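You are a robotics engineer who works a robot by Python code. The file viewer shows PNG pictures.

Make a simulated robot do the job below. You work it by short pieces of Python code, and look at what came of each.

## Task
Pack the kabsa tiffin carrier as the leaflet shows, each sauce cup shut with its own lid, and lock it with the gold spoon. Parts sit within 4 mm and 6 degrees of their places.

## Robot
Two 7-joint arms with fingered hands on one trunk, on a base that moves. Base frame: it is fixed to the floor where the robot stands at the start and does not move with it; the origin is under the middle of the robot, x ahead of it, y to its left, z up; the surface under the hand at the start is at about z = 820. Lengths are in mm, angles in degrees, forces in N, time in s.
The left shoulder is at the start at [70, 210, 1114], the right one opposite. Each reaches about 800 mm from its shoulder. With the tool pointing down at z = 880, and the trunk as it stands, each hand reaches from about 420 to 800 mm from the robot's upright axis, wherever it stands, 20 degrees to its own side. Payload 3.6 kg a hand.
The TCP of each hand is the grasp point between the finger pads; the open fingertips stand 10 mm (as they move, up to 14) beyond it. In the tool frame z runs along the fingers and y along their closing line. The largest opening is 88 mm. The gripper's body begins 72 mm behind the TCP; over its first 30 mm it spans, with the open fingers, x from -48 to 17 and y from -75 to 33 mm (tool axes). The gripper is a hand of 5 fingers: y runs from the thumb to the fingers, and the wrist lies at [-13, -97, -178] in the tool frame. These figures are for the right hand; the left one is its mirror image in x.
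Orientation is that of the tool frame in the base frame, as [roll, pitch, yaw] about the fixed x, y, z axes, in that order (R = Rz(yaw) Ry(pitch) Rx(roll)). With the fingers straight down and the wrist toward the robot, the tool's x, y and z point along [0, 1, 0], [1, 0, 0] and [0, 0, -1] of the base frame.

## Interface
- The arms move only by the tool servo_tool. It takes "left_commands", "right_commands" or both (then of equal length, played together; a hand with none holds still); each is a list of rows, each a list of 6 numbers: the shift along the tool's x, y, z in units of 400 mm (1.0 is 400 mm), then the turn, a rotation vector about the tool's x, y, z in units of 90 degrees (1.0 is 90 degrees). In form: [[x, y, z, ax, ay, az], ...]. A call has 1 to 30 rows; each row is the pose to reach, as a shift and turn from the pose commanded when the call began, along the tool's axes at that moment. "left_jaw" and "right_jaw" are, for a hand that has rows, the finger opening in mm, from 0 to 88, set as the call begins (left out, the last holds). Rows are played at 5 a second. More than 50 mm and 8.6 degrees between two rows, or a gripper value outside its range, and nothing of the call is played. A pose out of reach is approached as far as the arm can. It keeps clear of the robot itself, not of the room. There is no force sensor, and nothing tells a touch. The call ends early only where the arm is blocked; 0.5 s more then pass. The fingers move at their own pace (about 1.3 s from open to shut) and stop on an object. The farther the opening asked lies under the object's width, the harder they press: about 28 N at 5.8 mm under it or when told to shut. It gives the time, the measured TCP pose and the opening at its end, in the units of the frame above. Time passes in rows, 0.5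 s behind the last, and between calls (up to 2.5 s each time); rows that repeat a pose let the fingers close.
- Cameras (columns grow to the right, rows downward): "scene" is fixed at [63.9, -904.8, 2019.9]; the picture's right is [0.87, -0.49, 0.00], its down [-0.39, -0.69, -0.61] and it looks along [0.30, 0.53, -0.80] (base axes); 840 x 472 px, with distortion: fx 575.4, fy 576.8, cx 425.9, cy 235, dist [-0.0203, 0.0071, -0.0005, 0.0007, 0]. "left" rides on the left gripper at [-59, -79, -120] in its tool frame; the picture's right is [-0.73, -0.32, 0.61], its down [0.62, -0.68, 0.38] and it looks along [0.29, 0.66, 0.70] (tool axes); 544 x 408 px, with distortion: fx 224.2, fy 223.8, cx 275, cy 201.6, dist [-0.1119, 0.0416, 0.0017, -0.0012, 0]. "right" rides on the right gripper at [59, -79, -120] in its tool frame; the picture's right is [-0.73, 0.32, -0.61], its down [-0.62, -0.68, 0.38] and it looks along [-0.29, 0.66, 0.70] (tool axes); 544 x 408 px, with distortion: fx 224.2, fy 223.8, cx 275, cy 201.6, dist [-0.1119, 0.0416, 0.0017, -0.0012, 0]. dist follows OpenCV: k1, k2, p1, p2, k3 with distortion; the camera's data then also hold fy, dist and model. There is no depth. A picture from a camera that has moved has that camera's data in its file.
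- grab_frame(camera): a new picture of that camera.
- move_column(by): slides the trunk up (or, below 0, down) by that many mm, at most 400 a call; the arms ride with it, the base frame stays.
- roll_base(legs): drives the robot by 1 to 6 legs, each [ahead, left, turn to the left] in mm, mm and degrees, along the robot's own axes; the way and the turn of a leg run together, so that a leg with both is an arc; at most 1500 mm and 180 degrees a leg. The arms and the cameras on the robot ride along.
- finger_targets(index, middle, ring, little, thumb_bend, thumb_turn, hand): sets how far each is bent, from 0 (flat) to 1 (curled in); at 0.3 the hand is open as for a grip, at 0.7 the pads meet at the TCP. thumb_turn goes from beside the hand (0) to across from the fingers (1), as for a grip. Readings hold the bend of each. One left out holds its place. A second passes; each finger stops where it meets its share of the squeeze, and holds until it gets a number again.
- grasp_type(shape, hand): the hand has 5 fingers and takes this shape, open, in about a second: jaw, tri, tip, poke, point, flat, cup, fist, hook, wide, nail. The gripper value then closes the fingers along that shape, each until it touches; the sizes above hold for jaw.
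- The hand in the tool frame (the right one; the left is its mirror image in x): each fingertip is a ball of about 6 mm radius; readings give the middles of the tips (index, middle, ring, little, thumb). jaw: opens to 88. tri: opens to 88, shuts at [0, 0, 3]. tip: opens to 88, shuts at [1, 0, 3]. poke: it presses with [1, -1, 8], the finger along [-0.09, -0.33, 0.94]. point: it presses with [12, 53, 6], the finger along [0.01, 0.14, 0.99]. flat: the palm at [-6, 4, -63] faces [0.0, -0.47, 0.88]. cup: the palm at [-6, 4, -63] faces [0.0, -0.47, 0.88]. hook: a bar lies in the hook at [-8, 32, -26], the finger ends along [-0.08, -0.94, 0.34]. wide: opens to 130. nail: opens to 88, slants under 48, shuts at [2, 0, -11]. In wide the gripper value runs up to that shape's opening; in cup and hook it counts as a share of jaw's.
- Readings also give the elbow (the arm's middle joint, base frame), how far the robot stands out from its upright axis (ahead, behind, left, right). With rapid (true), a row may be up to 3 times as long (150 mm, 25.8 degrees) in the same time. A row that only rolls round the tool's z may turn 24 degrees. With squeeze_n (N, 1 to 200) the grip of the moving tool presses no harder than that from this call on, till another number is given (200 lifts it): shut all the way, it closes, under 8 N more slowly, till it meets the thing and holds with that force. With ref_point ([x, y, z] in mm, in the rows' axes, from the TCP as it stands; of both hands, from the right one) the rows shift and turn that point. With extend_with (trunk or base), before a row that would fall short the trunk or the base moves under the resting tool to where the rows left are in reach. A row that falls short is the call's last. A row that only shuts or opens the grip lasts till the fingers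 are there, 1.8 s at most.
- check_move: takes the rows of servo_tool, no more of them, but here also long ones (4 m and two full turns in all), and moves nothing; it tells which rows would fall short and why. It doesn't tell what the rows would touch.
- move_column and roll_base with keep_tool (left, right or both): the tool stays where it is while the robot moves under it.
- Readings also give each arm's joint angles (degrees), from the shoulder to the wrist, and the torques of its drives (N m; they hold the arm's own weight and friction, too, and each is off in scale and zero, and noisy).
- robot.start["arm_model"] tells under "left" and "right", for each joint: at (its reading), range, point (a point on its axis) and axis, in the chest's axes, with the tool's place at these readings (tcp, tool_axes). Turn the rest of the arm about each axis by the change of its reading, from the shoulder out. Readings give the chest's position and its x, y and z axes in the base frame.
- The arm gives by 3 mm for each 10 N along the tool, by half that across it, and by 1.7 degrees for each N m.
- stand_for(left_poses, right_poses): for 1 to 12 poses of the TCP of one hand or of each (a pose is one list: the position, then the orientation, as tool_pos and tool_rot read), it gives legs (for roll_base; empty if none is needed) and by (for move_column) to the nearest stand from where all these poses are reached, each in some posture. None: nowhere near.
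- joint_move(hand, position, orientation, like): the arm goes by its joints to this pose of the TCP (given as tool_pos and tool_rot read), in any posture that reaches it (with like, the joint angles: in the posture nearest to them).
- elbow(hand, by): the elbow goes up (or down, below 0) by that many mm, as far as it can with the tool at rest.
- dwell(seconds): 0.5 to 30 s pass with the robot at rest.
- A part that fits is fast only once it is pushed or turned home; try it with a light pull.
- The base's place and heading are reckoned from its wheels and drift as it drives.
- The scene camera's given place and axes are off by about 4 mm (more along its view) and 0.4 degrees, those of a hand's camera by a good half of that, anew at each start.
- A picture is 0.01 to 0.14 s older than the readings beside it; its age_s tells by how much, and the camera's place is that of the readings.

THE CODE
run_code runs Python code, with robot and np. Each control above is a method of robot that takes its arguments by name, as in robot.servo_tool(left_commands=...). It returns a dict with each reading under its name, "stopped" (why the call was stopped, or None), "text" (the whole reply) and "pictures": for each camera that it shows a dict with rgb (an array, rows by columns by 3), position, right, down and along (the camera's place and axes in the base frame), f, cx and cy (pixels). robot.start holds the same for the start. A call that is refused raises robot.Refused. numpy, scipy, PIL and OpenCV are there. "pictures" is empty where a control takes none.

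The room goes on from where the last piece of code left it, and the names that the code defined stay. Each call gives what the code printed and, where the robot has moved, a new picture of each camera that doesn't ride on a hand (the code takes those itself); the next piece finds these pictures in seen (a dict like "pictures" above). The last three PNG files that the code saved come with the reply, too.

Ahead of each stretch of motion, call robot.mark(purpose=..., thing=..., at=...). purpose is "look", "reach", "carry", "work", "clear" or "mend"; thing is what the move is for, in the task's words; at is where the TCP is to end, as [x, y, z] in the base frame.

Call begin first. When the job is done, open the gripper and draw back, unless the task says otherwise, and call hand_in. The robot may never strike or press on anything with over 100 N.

Request:
begin()

```text
The code runs in /workdir/runs/start0.
time: 0.0
left_tool_pos: [519.1, 135.2, 1116.5]
left_tool_rot: [-179.9, 0.0, 90.0]
left_finger_gap: 87.7
left_shape: jaw
left_bend: [0.3, 0.3, 0.3, 0.3, 0.3, 0.97]
left_fingertips: [[-5.0, 49.0, 2.2], [9.0, 50.2, 2.6], [23.2, 49.6, 0.7], [36.5, 48.5, -15.3], [0.2, -50.5, 0.7]]
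left_joint angles: [123.8, 42.9, -98.1, 107.9, 84.5, -80.9, 65.6]
left_joint torques: [9.12, -1.32, 8.44, -1.3, -0.13, 0.33, 0.19]
left_elbow: [277.9, 398.5, 1247.1]
right_tool_pos: [497.5, -274.2, 1076.5]
right_tool_rot: [-179.8, 0.0, 90.0]
right_finger_gap: 87.6
right_shape: jaw
right_bend: [0.3, 0.3, 0.3, 0.3, 0.3, 0.97]
right_fingertips: [[4.9, 49.2, 1.9], [-9.5, 50.1, 3.3], [-22.5, 49.6, 1.2], [-35.9, 47.1, -15.5], [0.2, -50.4, 0.5]]
right_joint angles: [-17.8, 127.8, 27.2, 116.3, 96.3, -51.5, 50.1]
right_joint torques: [6.2, 4.97, 4.21, -3.24, -0.24, 0.45, 0.05]
right_elbow: [155.8, -445.0, 1293.3]
trunk travel left (down, up): [-650.0, 290.0]
robot x, y, heading: [3.3, -2.2, -0.1]
stands out: [584.0, 267.0, 464.0, 524.0]
chest position: [3.0, -0.3, 1113.3]
chest axes: [[1.0, 0.0, -0.0025], [0.0, 1.0, 0.0004], [0.0025, -0.0004, 1.0]]
at 0 s; pictures: scene
```

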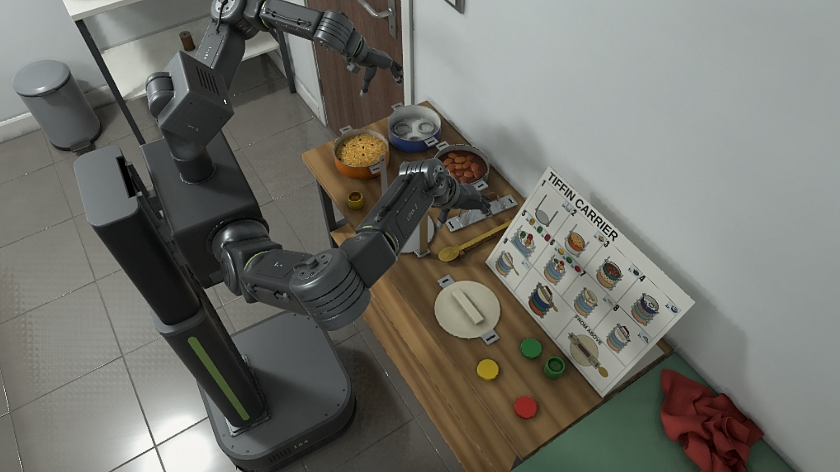

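```python
from PIL import Image
import cv2, json
print(robot.start.keys())
for k,v in robot.start.items():
    if k not in ('pictures','text'): print(k, v)
P={}
for c in ['scene','left','right']:
    r=robot.grab_frame(camera=c)
    p=r['pictures'][c]; P[c]=p
    print(c,{k:v for k,v in p.items() if k!='rgb'})
    im=Image.fromarray(p['rgb'])
    im=im.resize((im.width*2,im.height*2),Image.LANCZOS)
    im.save(f'{c}0.png')
```

```text
dict_keys(['stopped', 'text', 'time', 'left_tool_pos', 'left_tool_rot', 'left_finger_gap', 'left_shape', 'left_bend', 'left_fingertips', 'left_joint angles', 'left_joint torques', 'left_elbow', 'right_tool_pos', 'right_tool_rot', 'right_finger_gap', 'right_shape', 'right_bend', 'right_fingertips', 'right_joint angles', 'right_joint torques', 'right_elbow', 'trunk travel left (down, up)', 'robot x, y, heading', 'stands out', 'chest position', 'chest axes', 'pictures', 'arm_model'])
stopped None
time 0.0
left_tool_pos [519.1, 135.2, 1116.5]
left_tool_rot [-179.9, 0.0, 90.0]
left_finger_gap 87.7
left_shape jaw
left_bend [0.3, 0.3, 0.3, 0.3, 0.3, 0.97]
left_fingertips [[-5.0, 49.0, 2.2], [9.0, 50.2, 2.6], [23.2, 49.6, 0.7], [36.5, 48.5, -15.3], [0.2, -50.5, 0.7]]
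left_joint angles [123.8, 42.9, -98.1, 107.9, 84.5, -80.9, 65.6]
left_joint torques [9.12, -1.32, 8.44, -1.3, -0.13, 0.33, 0.19]
left_elbow [277.9, 398.5, 1247.1]
right_tool_pos [497.5, -274.2, 1076.5]
right_tool_rot [-179.8, 0.0, 90.0]
right_finger_gap 87.6
right_shape jaw
right_bend [0.3, 0.3, 0.3, 0.3, 0.3, 0.97]
right_fingertips [[4.9, 49.2, 1.9], [-9.5, 50.1, 3.3], [-22.5, 49.6, 1.2], [-35.9, 47.1, -15.5], [0.2, -50.4, 0.5]]
right_joint angles [-17.8, 127.8, 27.2, 116.3, 96.3, -51.5, 50.1]
right_joint torques [6.2, 4.97, 4.21, -3.24, -0.24, 0.45, 0.05]
right_elbow [155.8, -445.0, 1293.3]
trunk travel left (down, up) [-650.0, 290.0]
robot x, y, heading [3.3, -2.2, -0.1]
stands out [584.0, 267.0, 464.0, 524.0]
chest position [3.0, -0.3, 1113.3]
chest axes [[1.0, 0.0, -0.0025], [0.0, 1.0, 0.0004], [0.0025, -0.0004, 1.0]]
arm_model {'left': {'at': [123.79, 42.92, -98.11, 107.94, 84.46, -80.91, 65.63], 'range': [[-66.0, 170.0], [-23.0, 147.0], [-147.0, 147.0], [2.0, 144.0], [-164.0, 164.0], [-81.0, 81.0], [-172.0, 172.0]], 'point': [[67.2, 142.8, 0.3], [67.2, 210.7, 0.2], [123.2, 273.4, 37.8], [272.2, 398.6, 133.1], [333.9, 327.1, 158.0], [417.1, 149.0, 182.0], [450.3, 149.0, 138.2]], 'axis': [[0.0, -1.0, 0.0004], [-0.5582, 0.0003, 0.8297], [-0.6076, -0.6811, -0.4085], [0.4728, 0.103, -0.8751], [-0.4199, 0.8994, -0.121], [-0.7254, -0.4128, -0.5508], [-0.6049, 0.0003, 0.7963]], 'slides': [False, False, False, False, False, False, False], 'tcp': [514.6, 136.3, 4.5], 'tool_axes': [[0.0, 1.0, -0.0004], [1.0, 0.0, 0.0039], [0.0039, -0.0004, -1.0]]}, 'right': {'at': [-17.76, 127.8, 27.16, 116.31, 96.33, -51.5, 50.14], 'range': [[-66.0, 170.0], [-23.0, 147.0], [-147.0, 147.0], [2.0, 144.0], [-164.0, 164.0], [-81.0, 81.0], [-172.0, 172.0]], 'point': [[67.2, -141.9, 0.4], [67.2,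 -209.9, 0.4], [84.3, -282.5, 54.2], [152.0, -444.0, 181.9], [241.5, -405.0, 180.1], [395.1, -286.0, 142.0], [428.4, -286.0, 98.2]], 'axis': [[0.0, -1.0, 0.0004], [-0.9531, 0.0001, 0.3027], [0.1855, -0.7899, 0.5845], [-0.2222, 0.5457, 0.808], [0.7758, 0.6009, -0.1925], [0.6115, -0.6406, 0.4644], [0.6048, -0.0001, -0.7964]], 'slides': [False, False, False, False, False, False, False], 'tcp': [492.7, -273.4, -35.4], 'tool_axes': [[-0.0003, 1.0, -0.0003], [1.0, 0.0003, 0.0038], [0.0038, -0.0003, -1.0]]}}
scene {'position': array([  63.9, -904.8, 2019.9]), 'right': array([ 0.8724, -0.4888,  0.    ]), 'down': array([-0.3887, -0.6938, -0.6062]), 'along': array([ 0.2963,  0.5289, -0.7953]), 'f': 575.4, 'cx': 425.9, 'cy': 235.0, 'fy': 576.8, 'dist': array([-0.0203,  0.0071, -0.0005,  0.0007,  0.    ]), 'model': 'radial', 'age_s': 0.082}
left {'position': array([ 440.3,   76. , 1236. ]), 'right': array([-0.3228, -0.7248, -0.6085]), 'down': array([-0.6821,  0.624 , -0.3814]), 'along': array([ 0.6562,  0.292 , -0.6958]), 'f': 224.2, 'cx': 275.0, 'cy': 201.6, 'fy': 223.8, 'dist': array([-0.1119,  0.0416,  0.0017, -0.0012,  0.    ]), 'model': 'radial', 'age_s': 0.028}
right {'position': array([ 419.3, -214.9, 1196.7]), 'right': array([ 0.3232, -0.7273,  0.6055]), 'down': array([-0.6803, -0.6233, -0.3856]), 'along': array([ 0.6578, -0.2873, -0.6963]), 'f': 224.2, 'cx': 275.0, 'cy': 201.6, 'fy': 223.8, 'dist': array([-0.1119,  0.0416,  0.0017, -0.0012,  0.    ]), 'model': 'radial', 'age_s': 0.035}
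at 0 s; pictures: scene0.png, left0.png, right0.png
```

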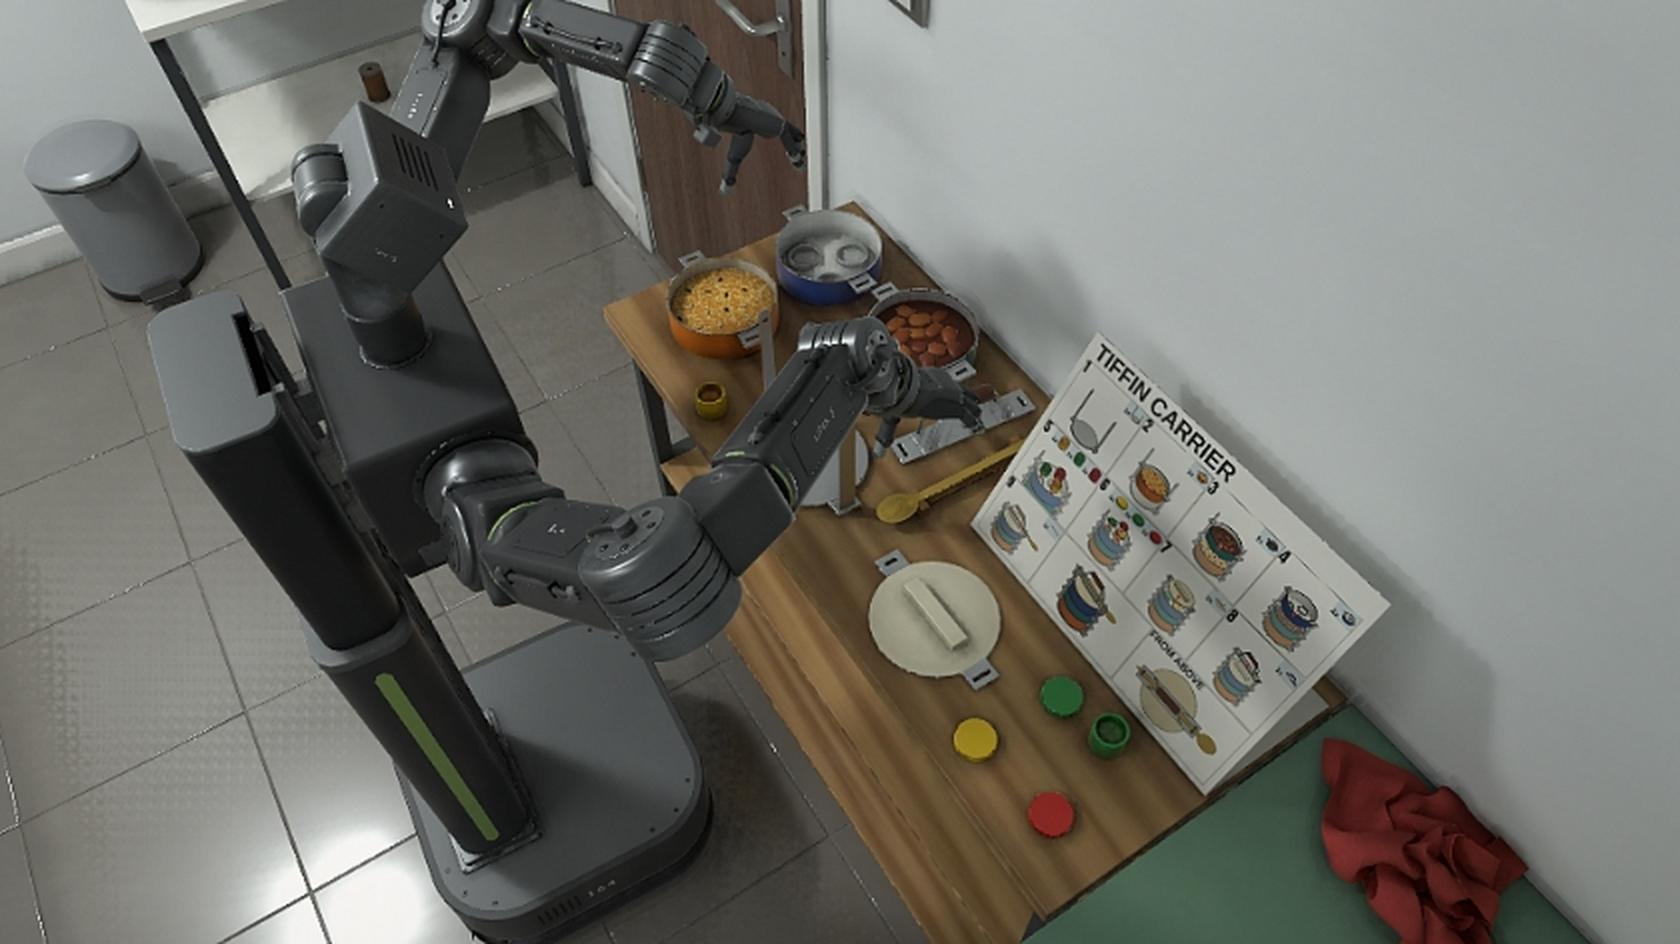

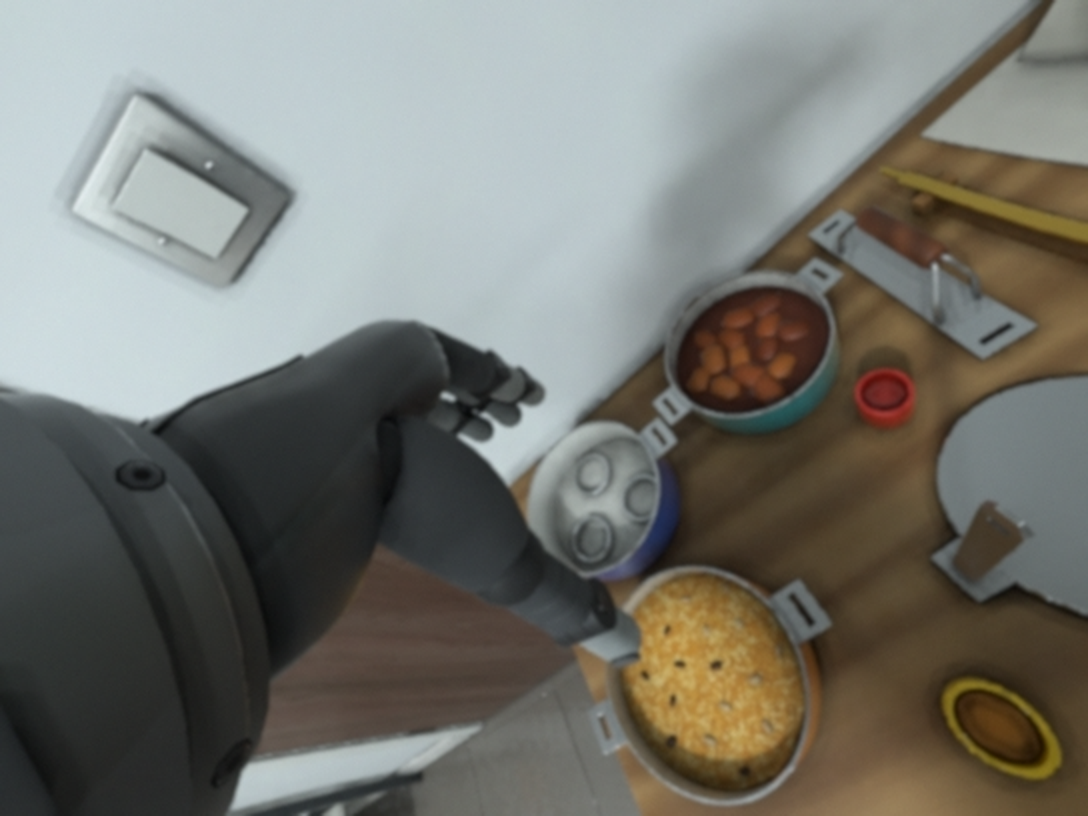

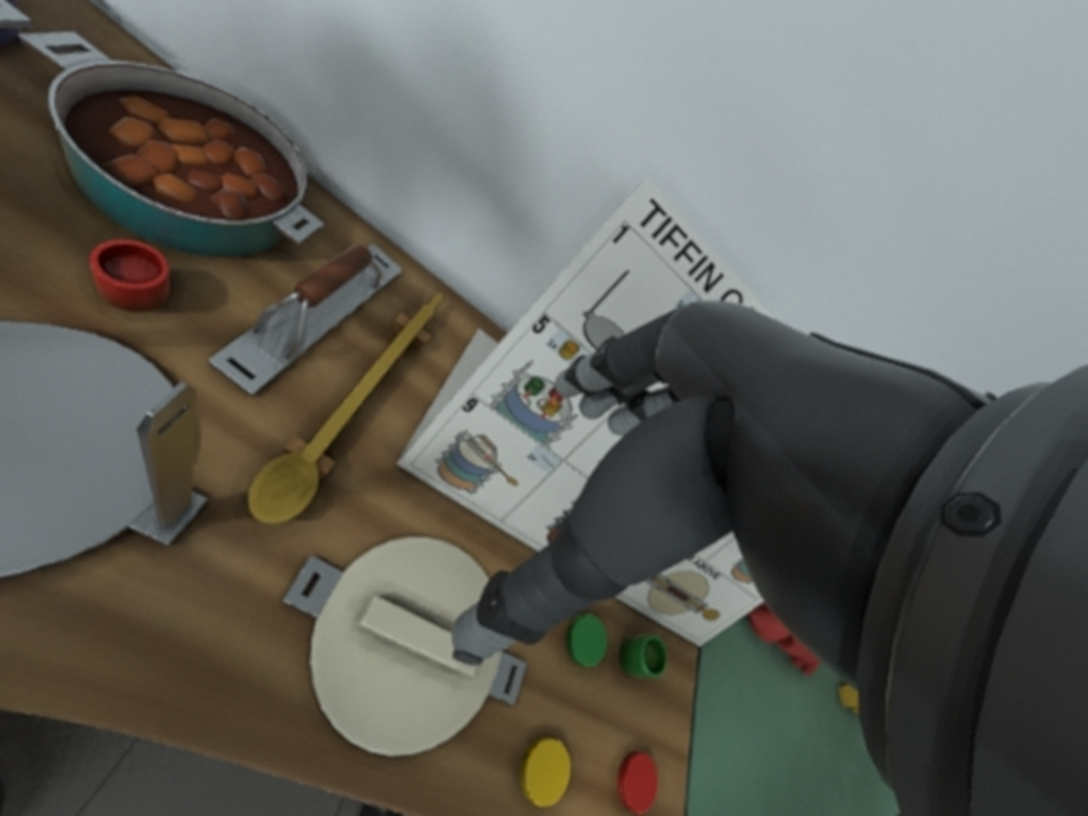

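```python
def avg(c,n=8):
    ims=[]
    for i in range(n):
        p=robot.grab_frame(camera=c)['pictures'][c]
        ims.append(p['rgb'].astype(np.float32))
    q=dict(p); q['rgb']=np.clip(np.mean(ims,0),0,255).astype(np.uint8); q['f32']=np.mean(ims,0)
    return q
S0=avg('scene',10); L0=avg('left',6); R0=avg('right',6)
src=np.float32([[1099/2,332/2],[1390/2,603/2],[1205/2,795/2],[972/2,524/2]])
W,H=1500,1060
dst=np.float32([[0,0],[W,0],[W,H],[0,H]])
M=cv2.getPerspectiveTransform(src-0.25,dst)
out=cv2.warpPerspective(S0['f32'],M,(W,H),flags=cv2.INTER_LANCZOS4)
Image.fromarray(np.clip(out*1.3,0,255).astype(np.uint8)).save('leaf.png')
def crop(p,x0,y0,x1,y1,s,name,gain=1.0):
    a=p['f32'] if 'f32' in p else p['rgb'].astype(np.float32)
    a=cv2.resize(a[y0:y1,x0:x1],None,fx=s,fy=s,interpolation=cv2.INTER_CUBIC)
    Image.fromarray(np.clip(a*gain,0,255).astype(np.uint8)).save(name)
crop(S0,290,90,540,280,6,'c1.png',1.3)
```

```text
at 0 s; pictures: leaf.png, c1.png
```

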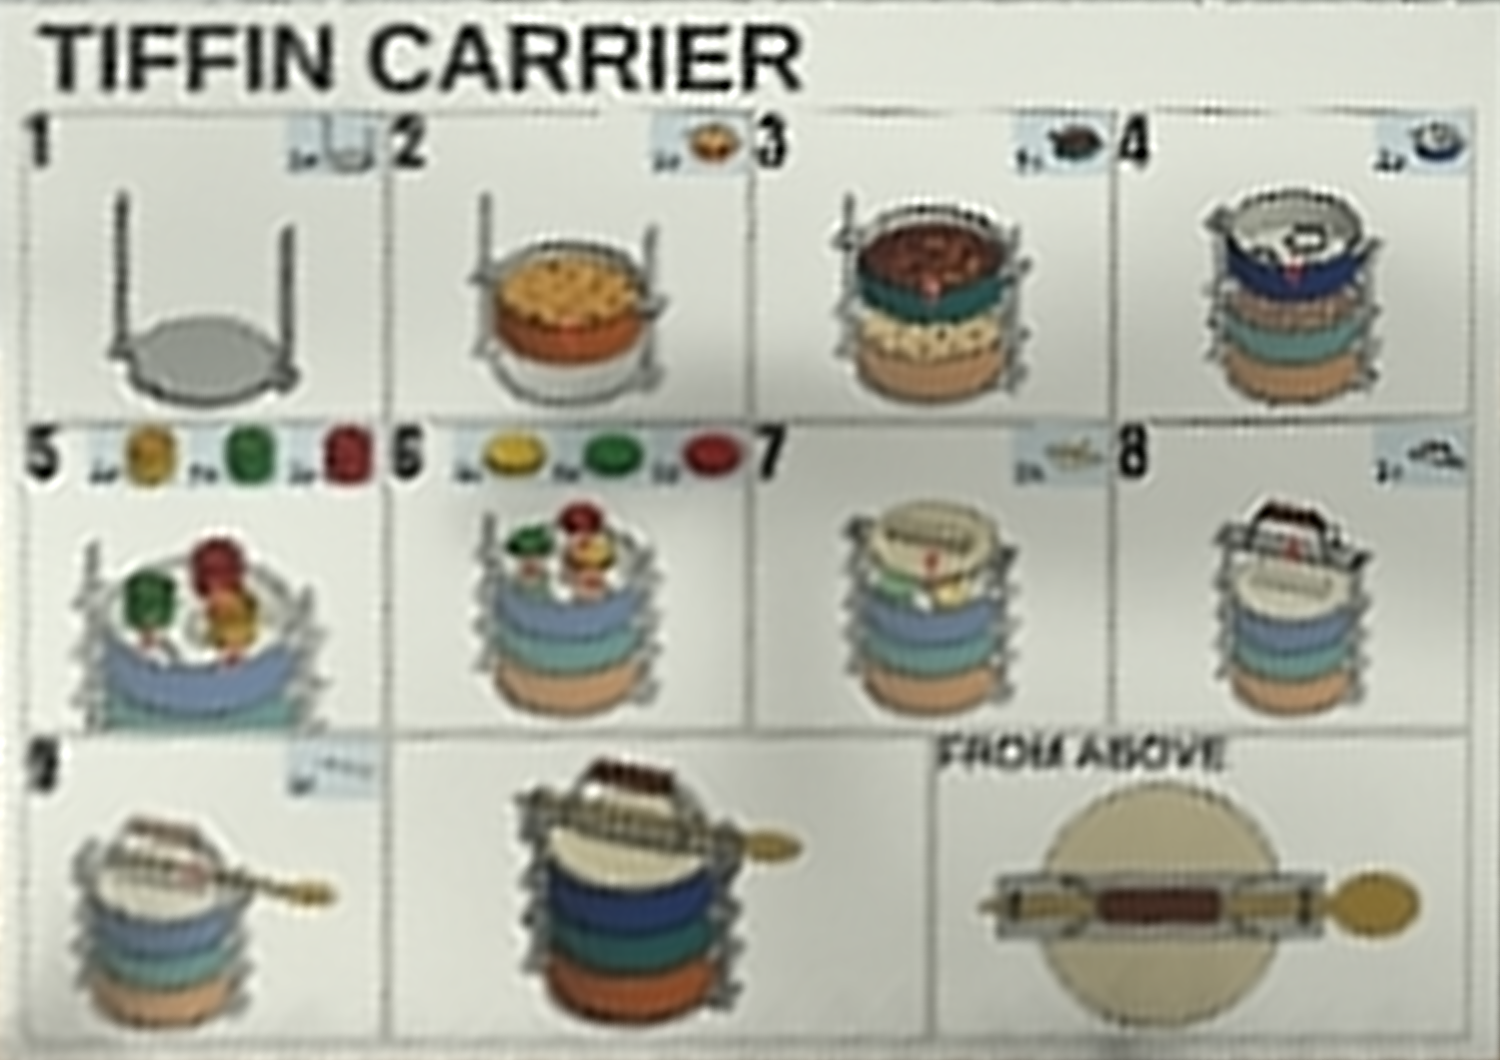

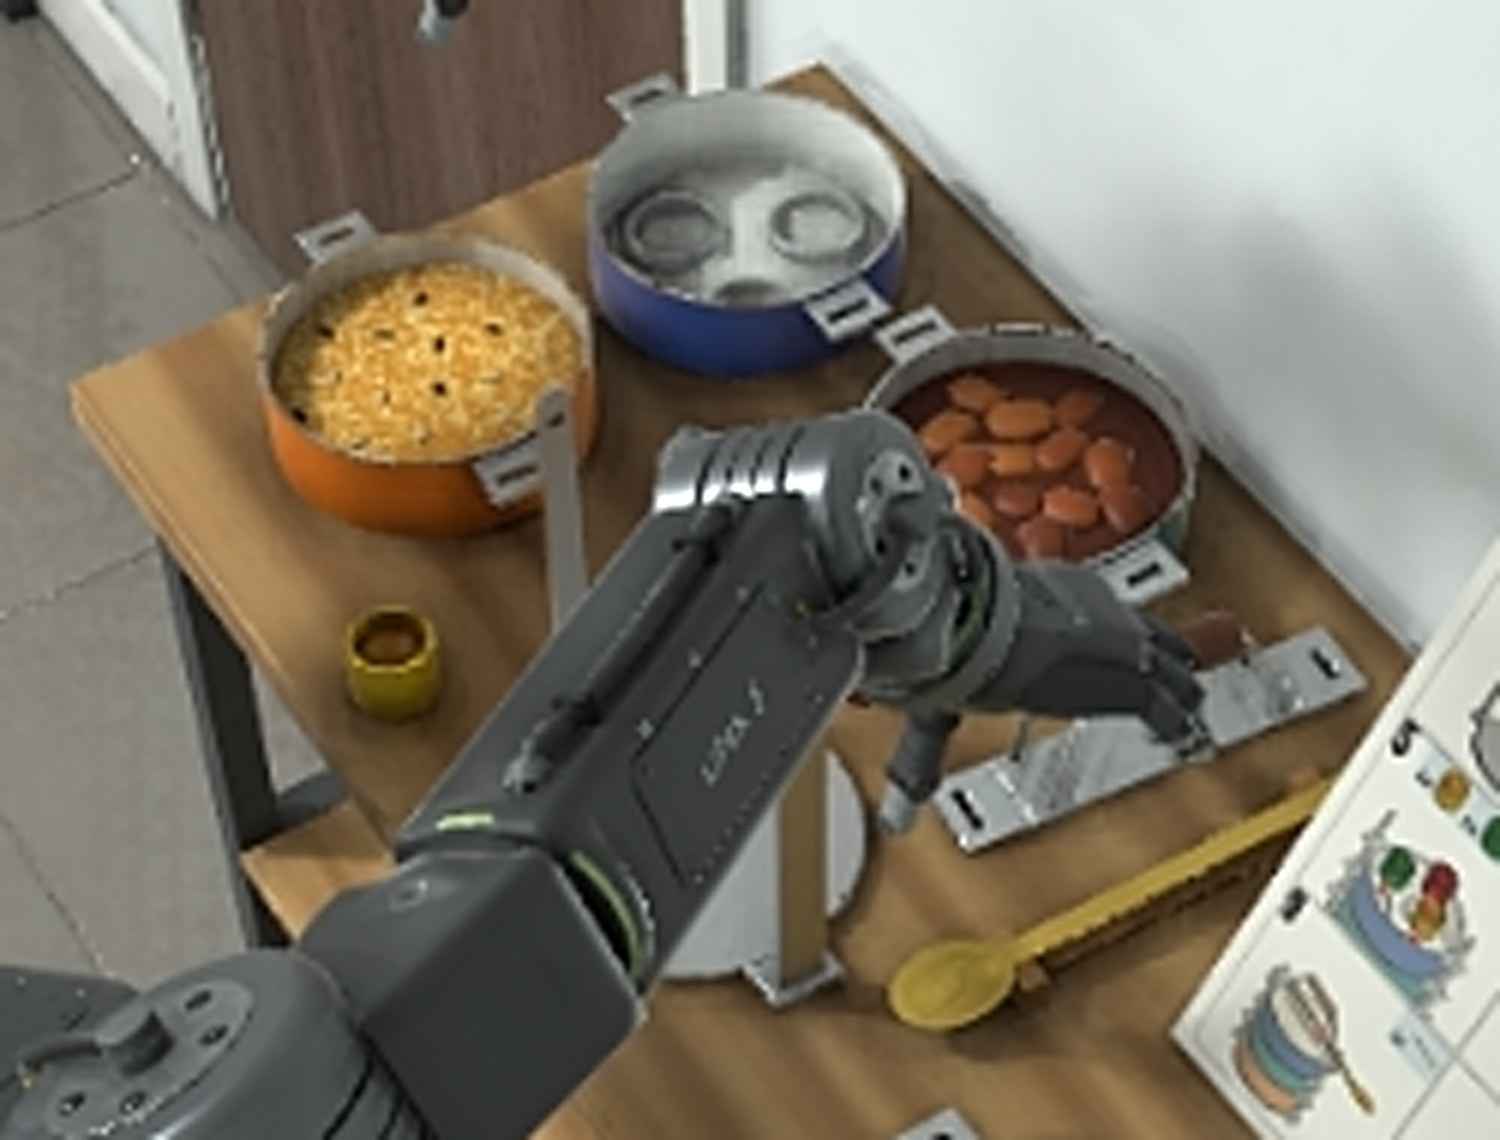

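```python
crop(L0,250,60,544,408,4,'c1.png',1.4)
crop(R0,0,0,290,300,5,'c2.png',1.4)
crop(S0,420,220,640,440,6,'c3.png',1.3)
```

```text
at 0 s; pictures: c1.png, c2.png, c3.png
```

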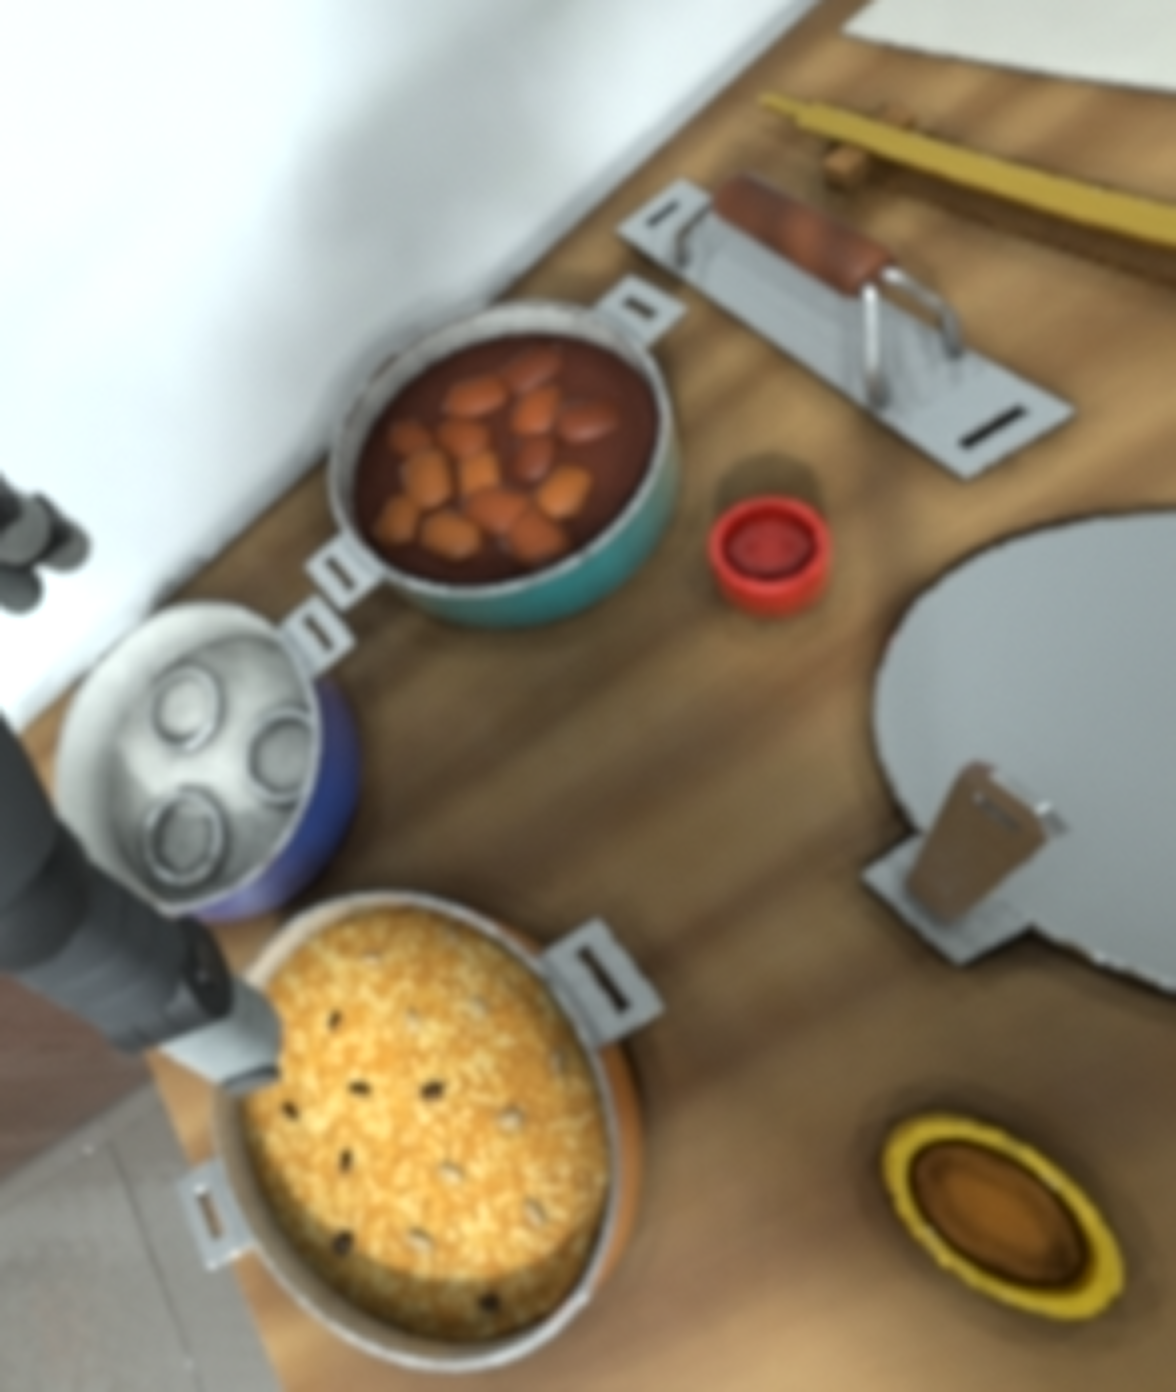

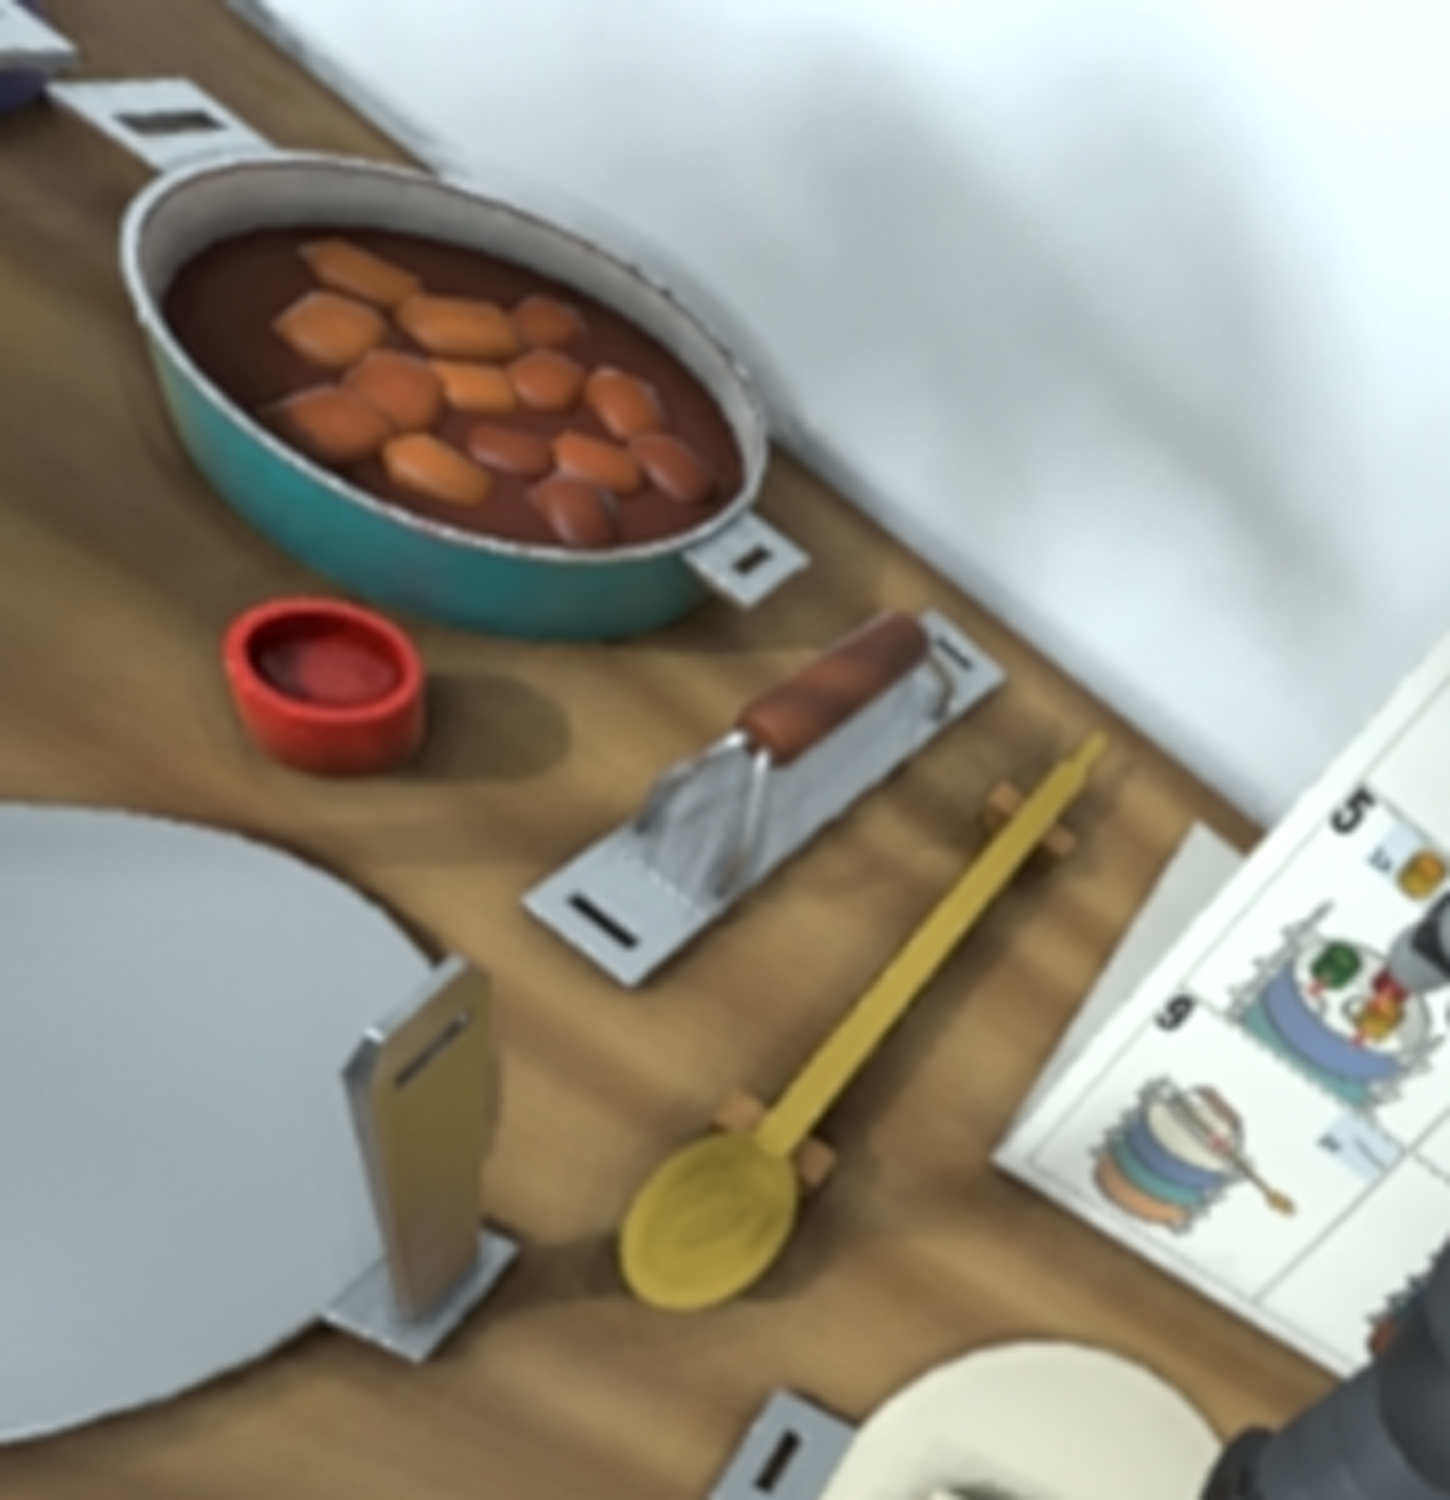

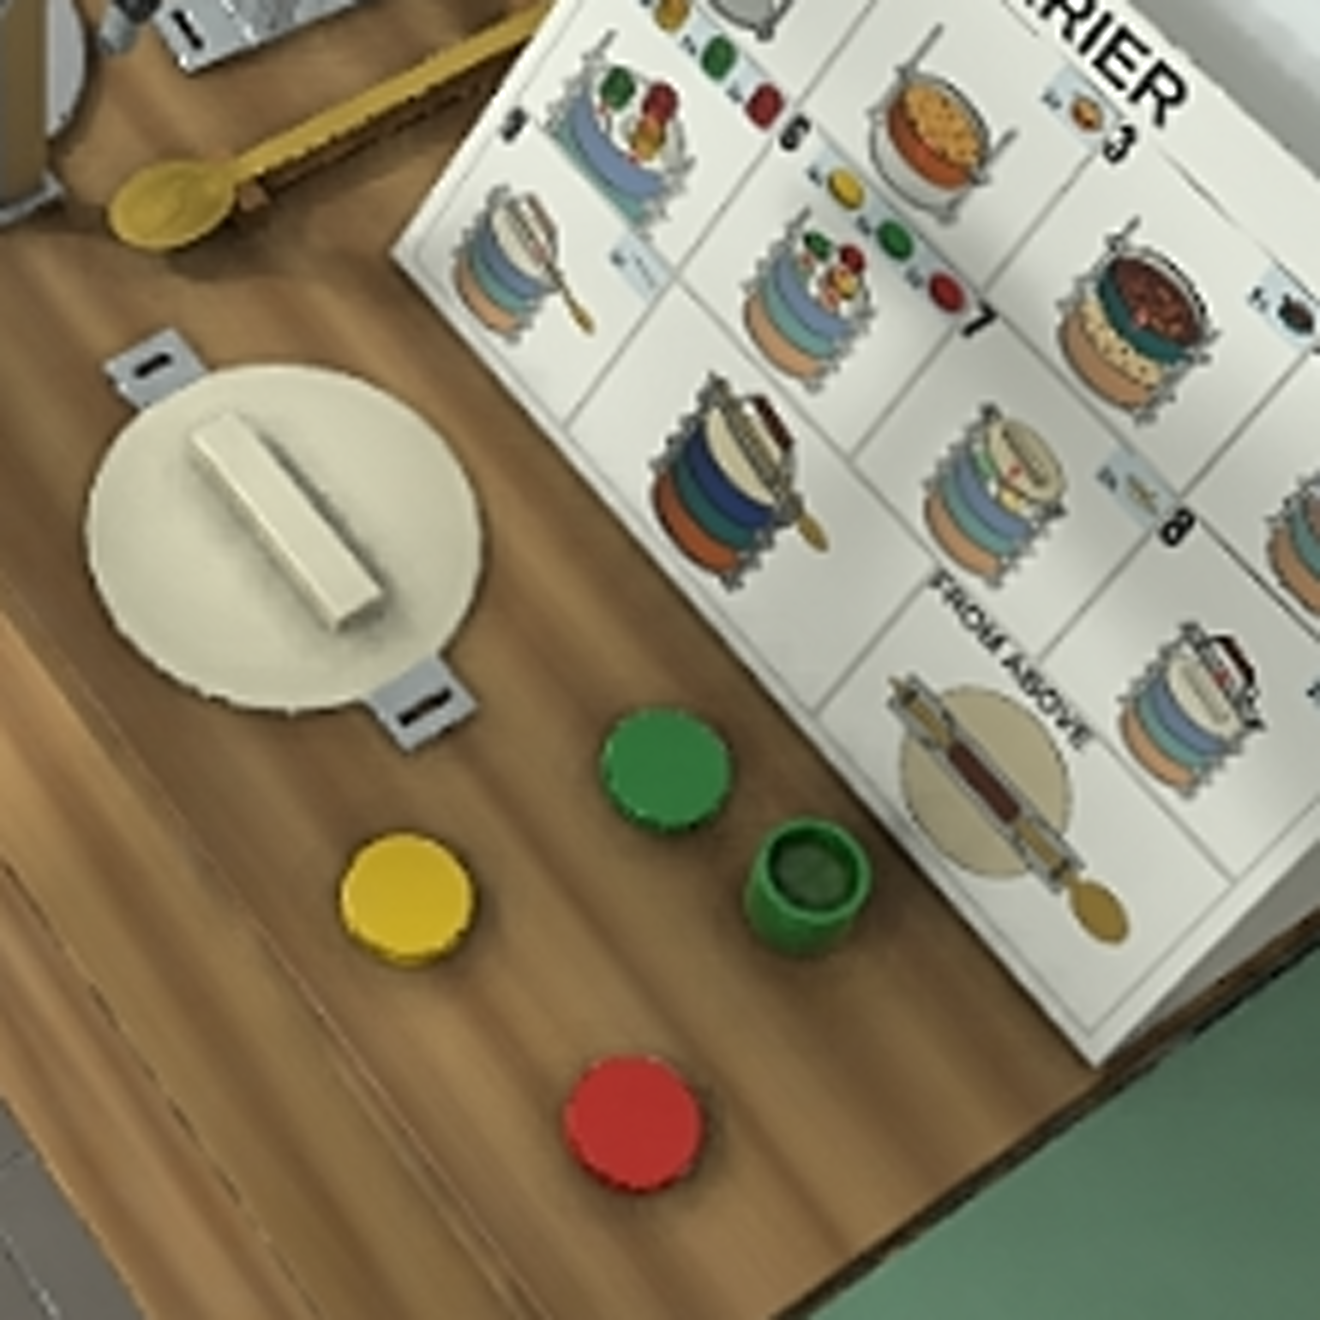

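```python
from scipy.spatial.transform import Rotation as Rot
from scipy.optimize import least_squares
np.set_printoptions(precision=1,suppress=True,linewidth=160)
def Kof(p): return np.array([[p['f'],0,p['cx']],[0,p['fy'],p['cy']],[0,0,1.]])
def Rof(p):
    R=np.array([p['right'],p['down'],p['along']],float)
    U,_,Vt=np.linalg.svd(R); return U@Vt
def proj(p,X):
    X=np.atleast_2d(np.array(X,float))
    c=(X-p['position'])@Rof(p).T
    x=c[:,0]/c[:,2]; y=c[:,1]/c[:,2]
    k1,k2,p1,p2,k3=p['dist']; r2=x*x+y*y
    f=1+k1*r2+k2*r2**2+k3*r2**3
    xd=x*f+2*p1*x*y+p2*(r2+2*x*x); yd=y*f+p1*(r2+2*y*y)+2*p2*x*y
    return np.stack([p['f']*xd+p['cx'],p['fy']*yd+p['cy']],1)
def ray(p,uv):
    uv=np.atleast_2d(np.array(uv,float))
    n=cv2.undistortPointsIter(uv.reshape(-1,1,2),Kof(p),np.array(p['dist'],float),None,None,(cv2.TERM_CRITERIA_COUNT|cv2.TERM_CRITERIA_EPS,100,1e-10)).reshape(-1,2)
    d=np.c_[n,np.ones(len(n))]@Rof(p)
    return d/np.linalg.norm(d,axis=1,keepdims=True)
def onz(p,uv,z):
    d=ray(p,uv); t=(z-p['position'][2])/d[:,2]
    return p['position']+d*t[:,None]
def tri(*obs):
    A=np.zeros((3,3)); b=np.zeros(3)
    for p,uv in obs:
        d=ray(p,uv)[0]; M=np.eye(3)-np.outer(d,d); A+=M; b+=M@p['position']
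    X=np.linalg.solve(A,b)
    res=[np.linalg.norm(np.cross(X-p['position'],ray(p,uv)[0])) for p,uv in obs]
    return X,np.array(res)
def cp(x0,y0,s):
    return lambda u,v:(x0+(u+.5)/s-.5,y0+(v+.5)/s-.5)
l=cp(250,60,4); r=cp(0,0,5); s1=cp(290,90,6); s3=cp(420,220,6)
print('handle slot near',tri((L0,l(993,428)),(R0,r(603,921)),(S0,s1(966,809))))
print('handle slot far',tri((L0,l(663,213)),(R0,r(953,655)),(S0,s1(1326,662))))
print('teal slot R',tri((L0,l(641,309)),(R0,r(752,560)),(S0,s1(1144,574))))
print('teal slot L',tri((L0,l(341,574)),(R0,r(170,122)),(S0,s1(913,334))))
print('blue slot R',tri((L0,l(319,635)),(S0,s1(848,312))))
print('orange slot R',tri((L0,l(603,979)),(S0,s1(517,477))))
print('orange slot L',tri((L0,l(209,1213)),(S0,s1(335,236))))
print('red cup',tri((L0,l(769,541)),(R0,r(324,659))))
print('yel cup',tri((L0,l(1000,1213)),(S0,s1(392,636))))
print('L upright slot',tri((L0,l(998,812)),(S0,s1(556,420))))
print('spoon tip',tri((L0,l(762,98)),(R0,r(1101,738))))
print('spoon bowl',tri((S0,s3(172,205)),(R0,r(708,1220))))
print('lid slot L',tri((S0,s3(153,366)),(R0,r(778,1463))))
print('R foot corner',tri((S0,s1(778,1005)),(R0,r(418,1360))))
print('table corners',onz(S0,[s1(72,388),s1(820,63),s3(1320,915)],820))
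r2=cp(0,0,2)
print('green lid',tri((S0,s3(666,764)),(R0,r2(588,640))))
print('green cup',tri((S0,s3(815,868)),(R0,r2(651,657))))
print('yel lid',tri((S0,s3(407,893)),(R0,r2(547,772))))
print('red lid',tri((S0,s3(635,1118)),(R0,r2(639,783))))
print('lid slot R',tri((S0,s3(424,706)),(R0,r2(511,679))))
```

```text
handle slot near (array([ 579.2, -115.3,  827.7]), array([4.1, 2.4, 2.9]))
handle slot far (array([ 764.4, -122.6,  826.8]), array([5.2, 1.6, 4.4]))
teal slot R (array([701.6, -63. , 863.3]), array([5.2, 2.1, 3.8]))
teal slot L (array([688.3, 119.8, 864.9]), array([4.2, 1.6, 3. ]))
blue slot R (array([665.4, 144.6, 869.2]), array([3.7, 3.7]))
orange slot R (array([481.3, 124.3, 872.2]), array([1., 1.]))
orange slot L (array([472.6, 299.4, 883.9]), array([0.7, 0.7]))
red cup (array([581.2, -23. , 854.2]), array([1.6, 1.6]))
yel cup (array([392.7,  73.3, 862.8]), array([1.8, 1.8]))
L upright slot (array([ 459.5,   26.3, 1005.2]), array([2.5, 2.5]))
spoon tip (array([ 771.5, -191.5,  836.1]), array([3.6, 3.6]))
spoon bowl (array([ 520.4, -202.1,  844.8]), array([1.2, 1.2]))
lid slot L (array([ 478.4, -259.4,  831.3]), array([0.8, 0.8]))
R foot corner (array([ 455.3, -170.9,  837.7]), array([0.6, 0.6]))
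table corners [[ 337.5  331.6  820. ]
 [ 776.1  364.2  820. ]
 [ 738.6 -673.4  820. ]]
green lid (array([ 555.6, -508.6,  833.4]), array([1.5, 1.5]))
green cup (array([ 568.5, -576.2,  854.6]), array([2.7, 2.7]))
yel lid (array([ 442.3, -504.3,  833.9]), array([1.3, 1.3]))
red lid (array([ 465.9, -614.8,  832.6]), array([2.1, 2.1]))
lid slot R (array([ 491.3, -442.3,  830.5]), array([0.6, 0.6]))
at 0 s; pictures: none, as the robot has not moved
```

```python
from PIL import ImageDraw
def img(p): return p['f32'] if 'f32' in p else p['rgb'].astype(np.float32)
def topview(p,z,x0,x1,y0,y1,s=3,grid=50,gain=1.3,name=None):
    # picture: up = +x, right = -y
    xs=x1-(np.arange(int((x1-x0)*s))+.5)/s; ys=y1-(np.arange(int((y1-y0)*s))+.5)/s
    X,Y=np.meshgrid(xs,ys,indexing='ij')
    Pw=np.c_[X.ravel(),Y.ravel(),np.full(X.size,z)]
    uv=proj(p,Pw).astype(np.float32)
    c=(Pw-p['position'])@Rof(p).T
    bad=(c[:,2]<1)|(np.hypot(c[:,0],c[:,1])>2.0*c[:,2]); uv[bad]=-10
    o=cv2.remap(img(p),uv[:,0].reshape(X.shape),uv[:,1].reshape(X.shape),cv2.INTER_CUBIC)
    im=Image.fromarray(np.clip(o*gain,0,255).astype(np.uint8)); d=ImageDraw.Draw(im,'RGBA')
    if grid:
        for x in np.arange(np.ceil(x0/grid)*grid,x1,grid):
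            d.line([(0,(x1-x)*s),(im.width,(x1-x)*s)],fill=(0,255,255,70)); d.text((2,(x1-x)*s),f'{x:.0f}',fill=(255,255,0))
        for y in np.arange(np.ceil(y0/grid)*grid,y1,grid):
            d.line([((y1-y)*s,0),((y1-y)*s,im.height)],fill=(0,255,255,70)); d.text(((y1-y)*s+2,2),f'{y:.0f}',fill=(255,255,0))
    if name: im.save(name)
    return im
topview(S0,870,350,800,-120,360,3,name='c1.png')
topview(L0,870,350,800,-120,360,3,name='c2.png')
topview(R0,826,350,820,-320,60,3,name='c3.png')
```

```text
at 0 s; pictures: c1.png, c2.png, c3.png
```

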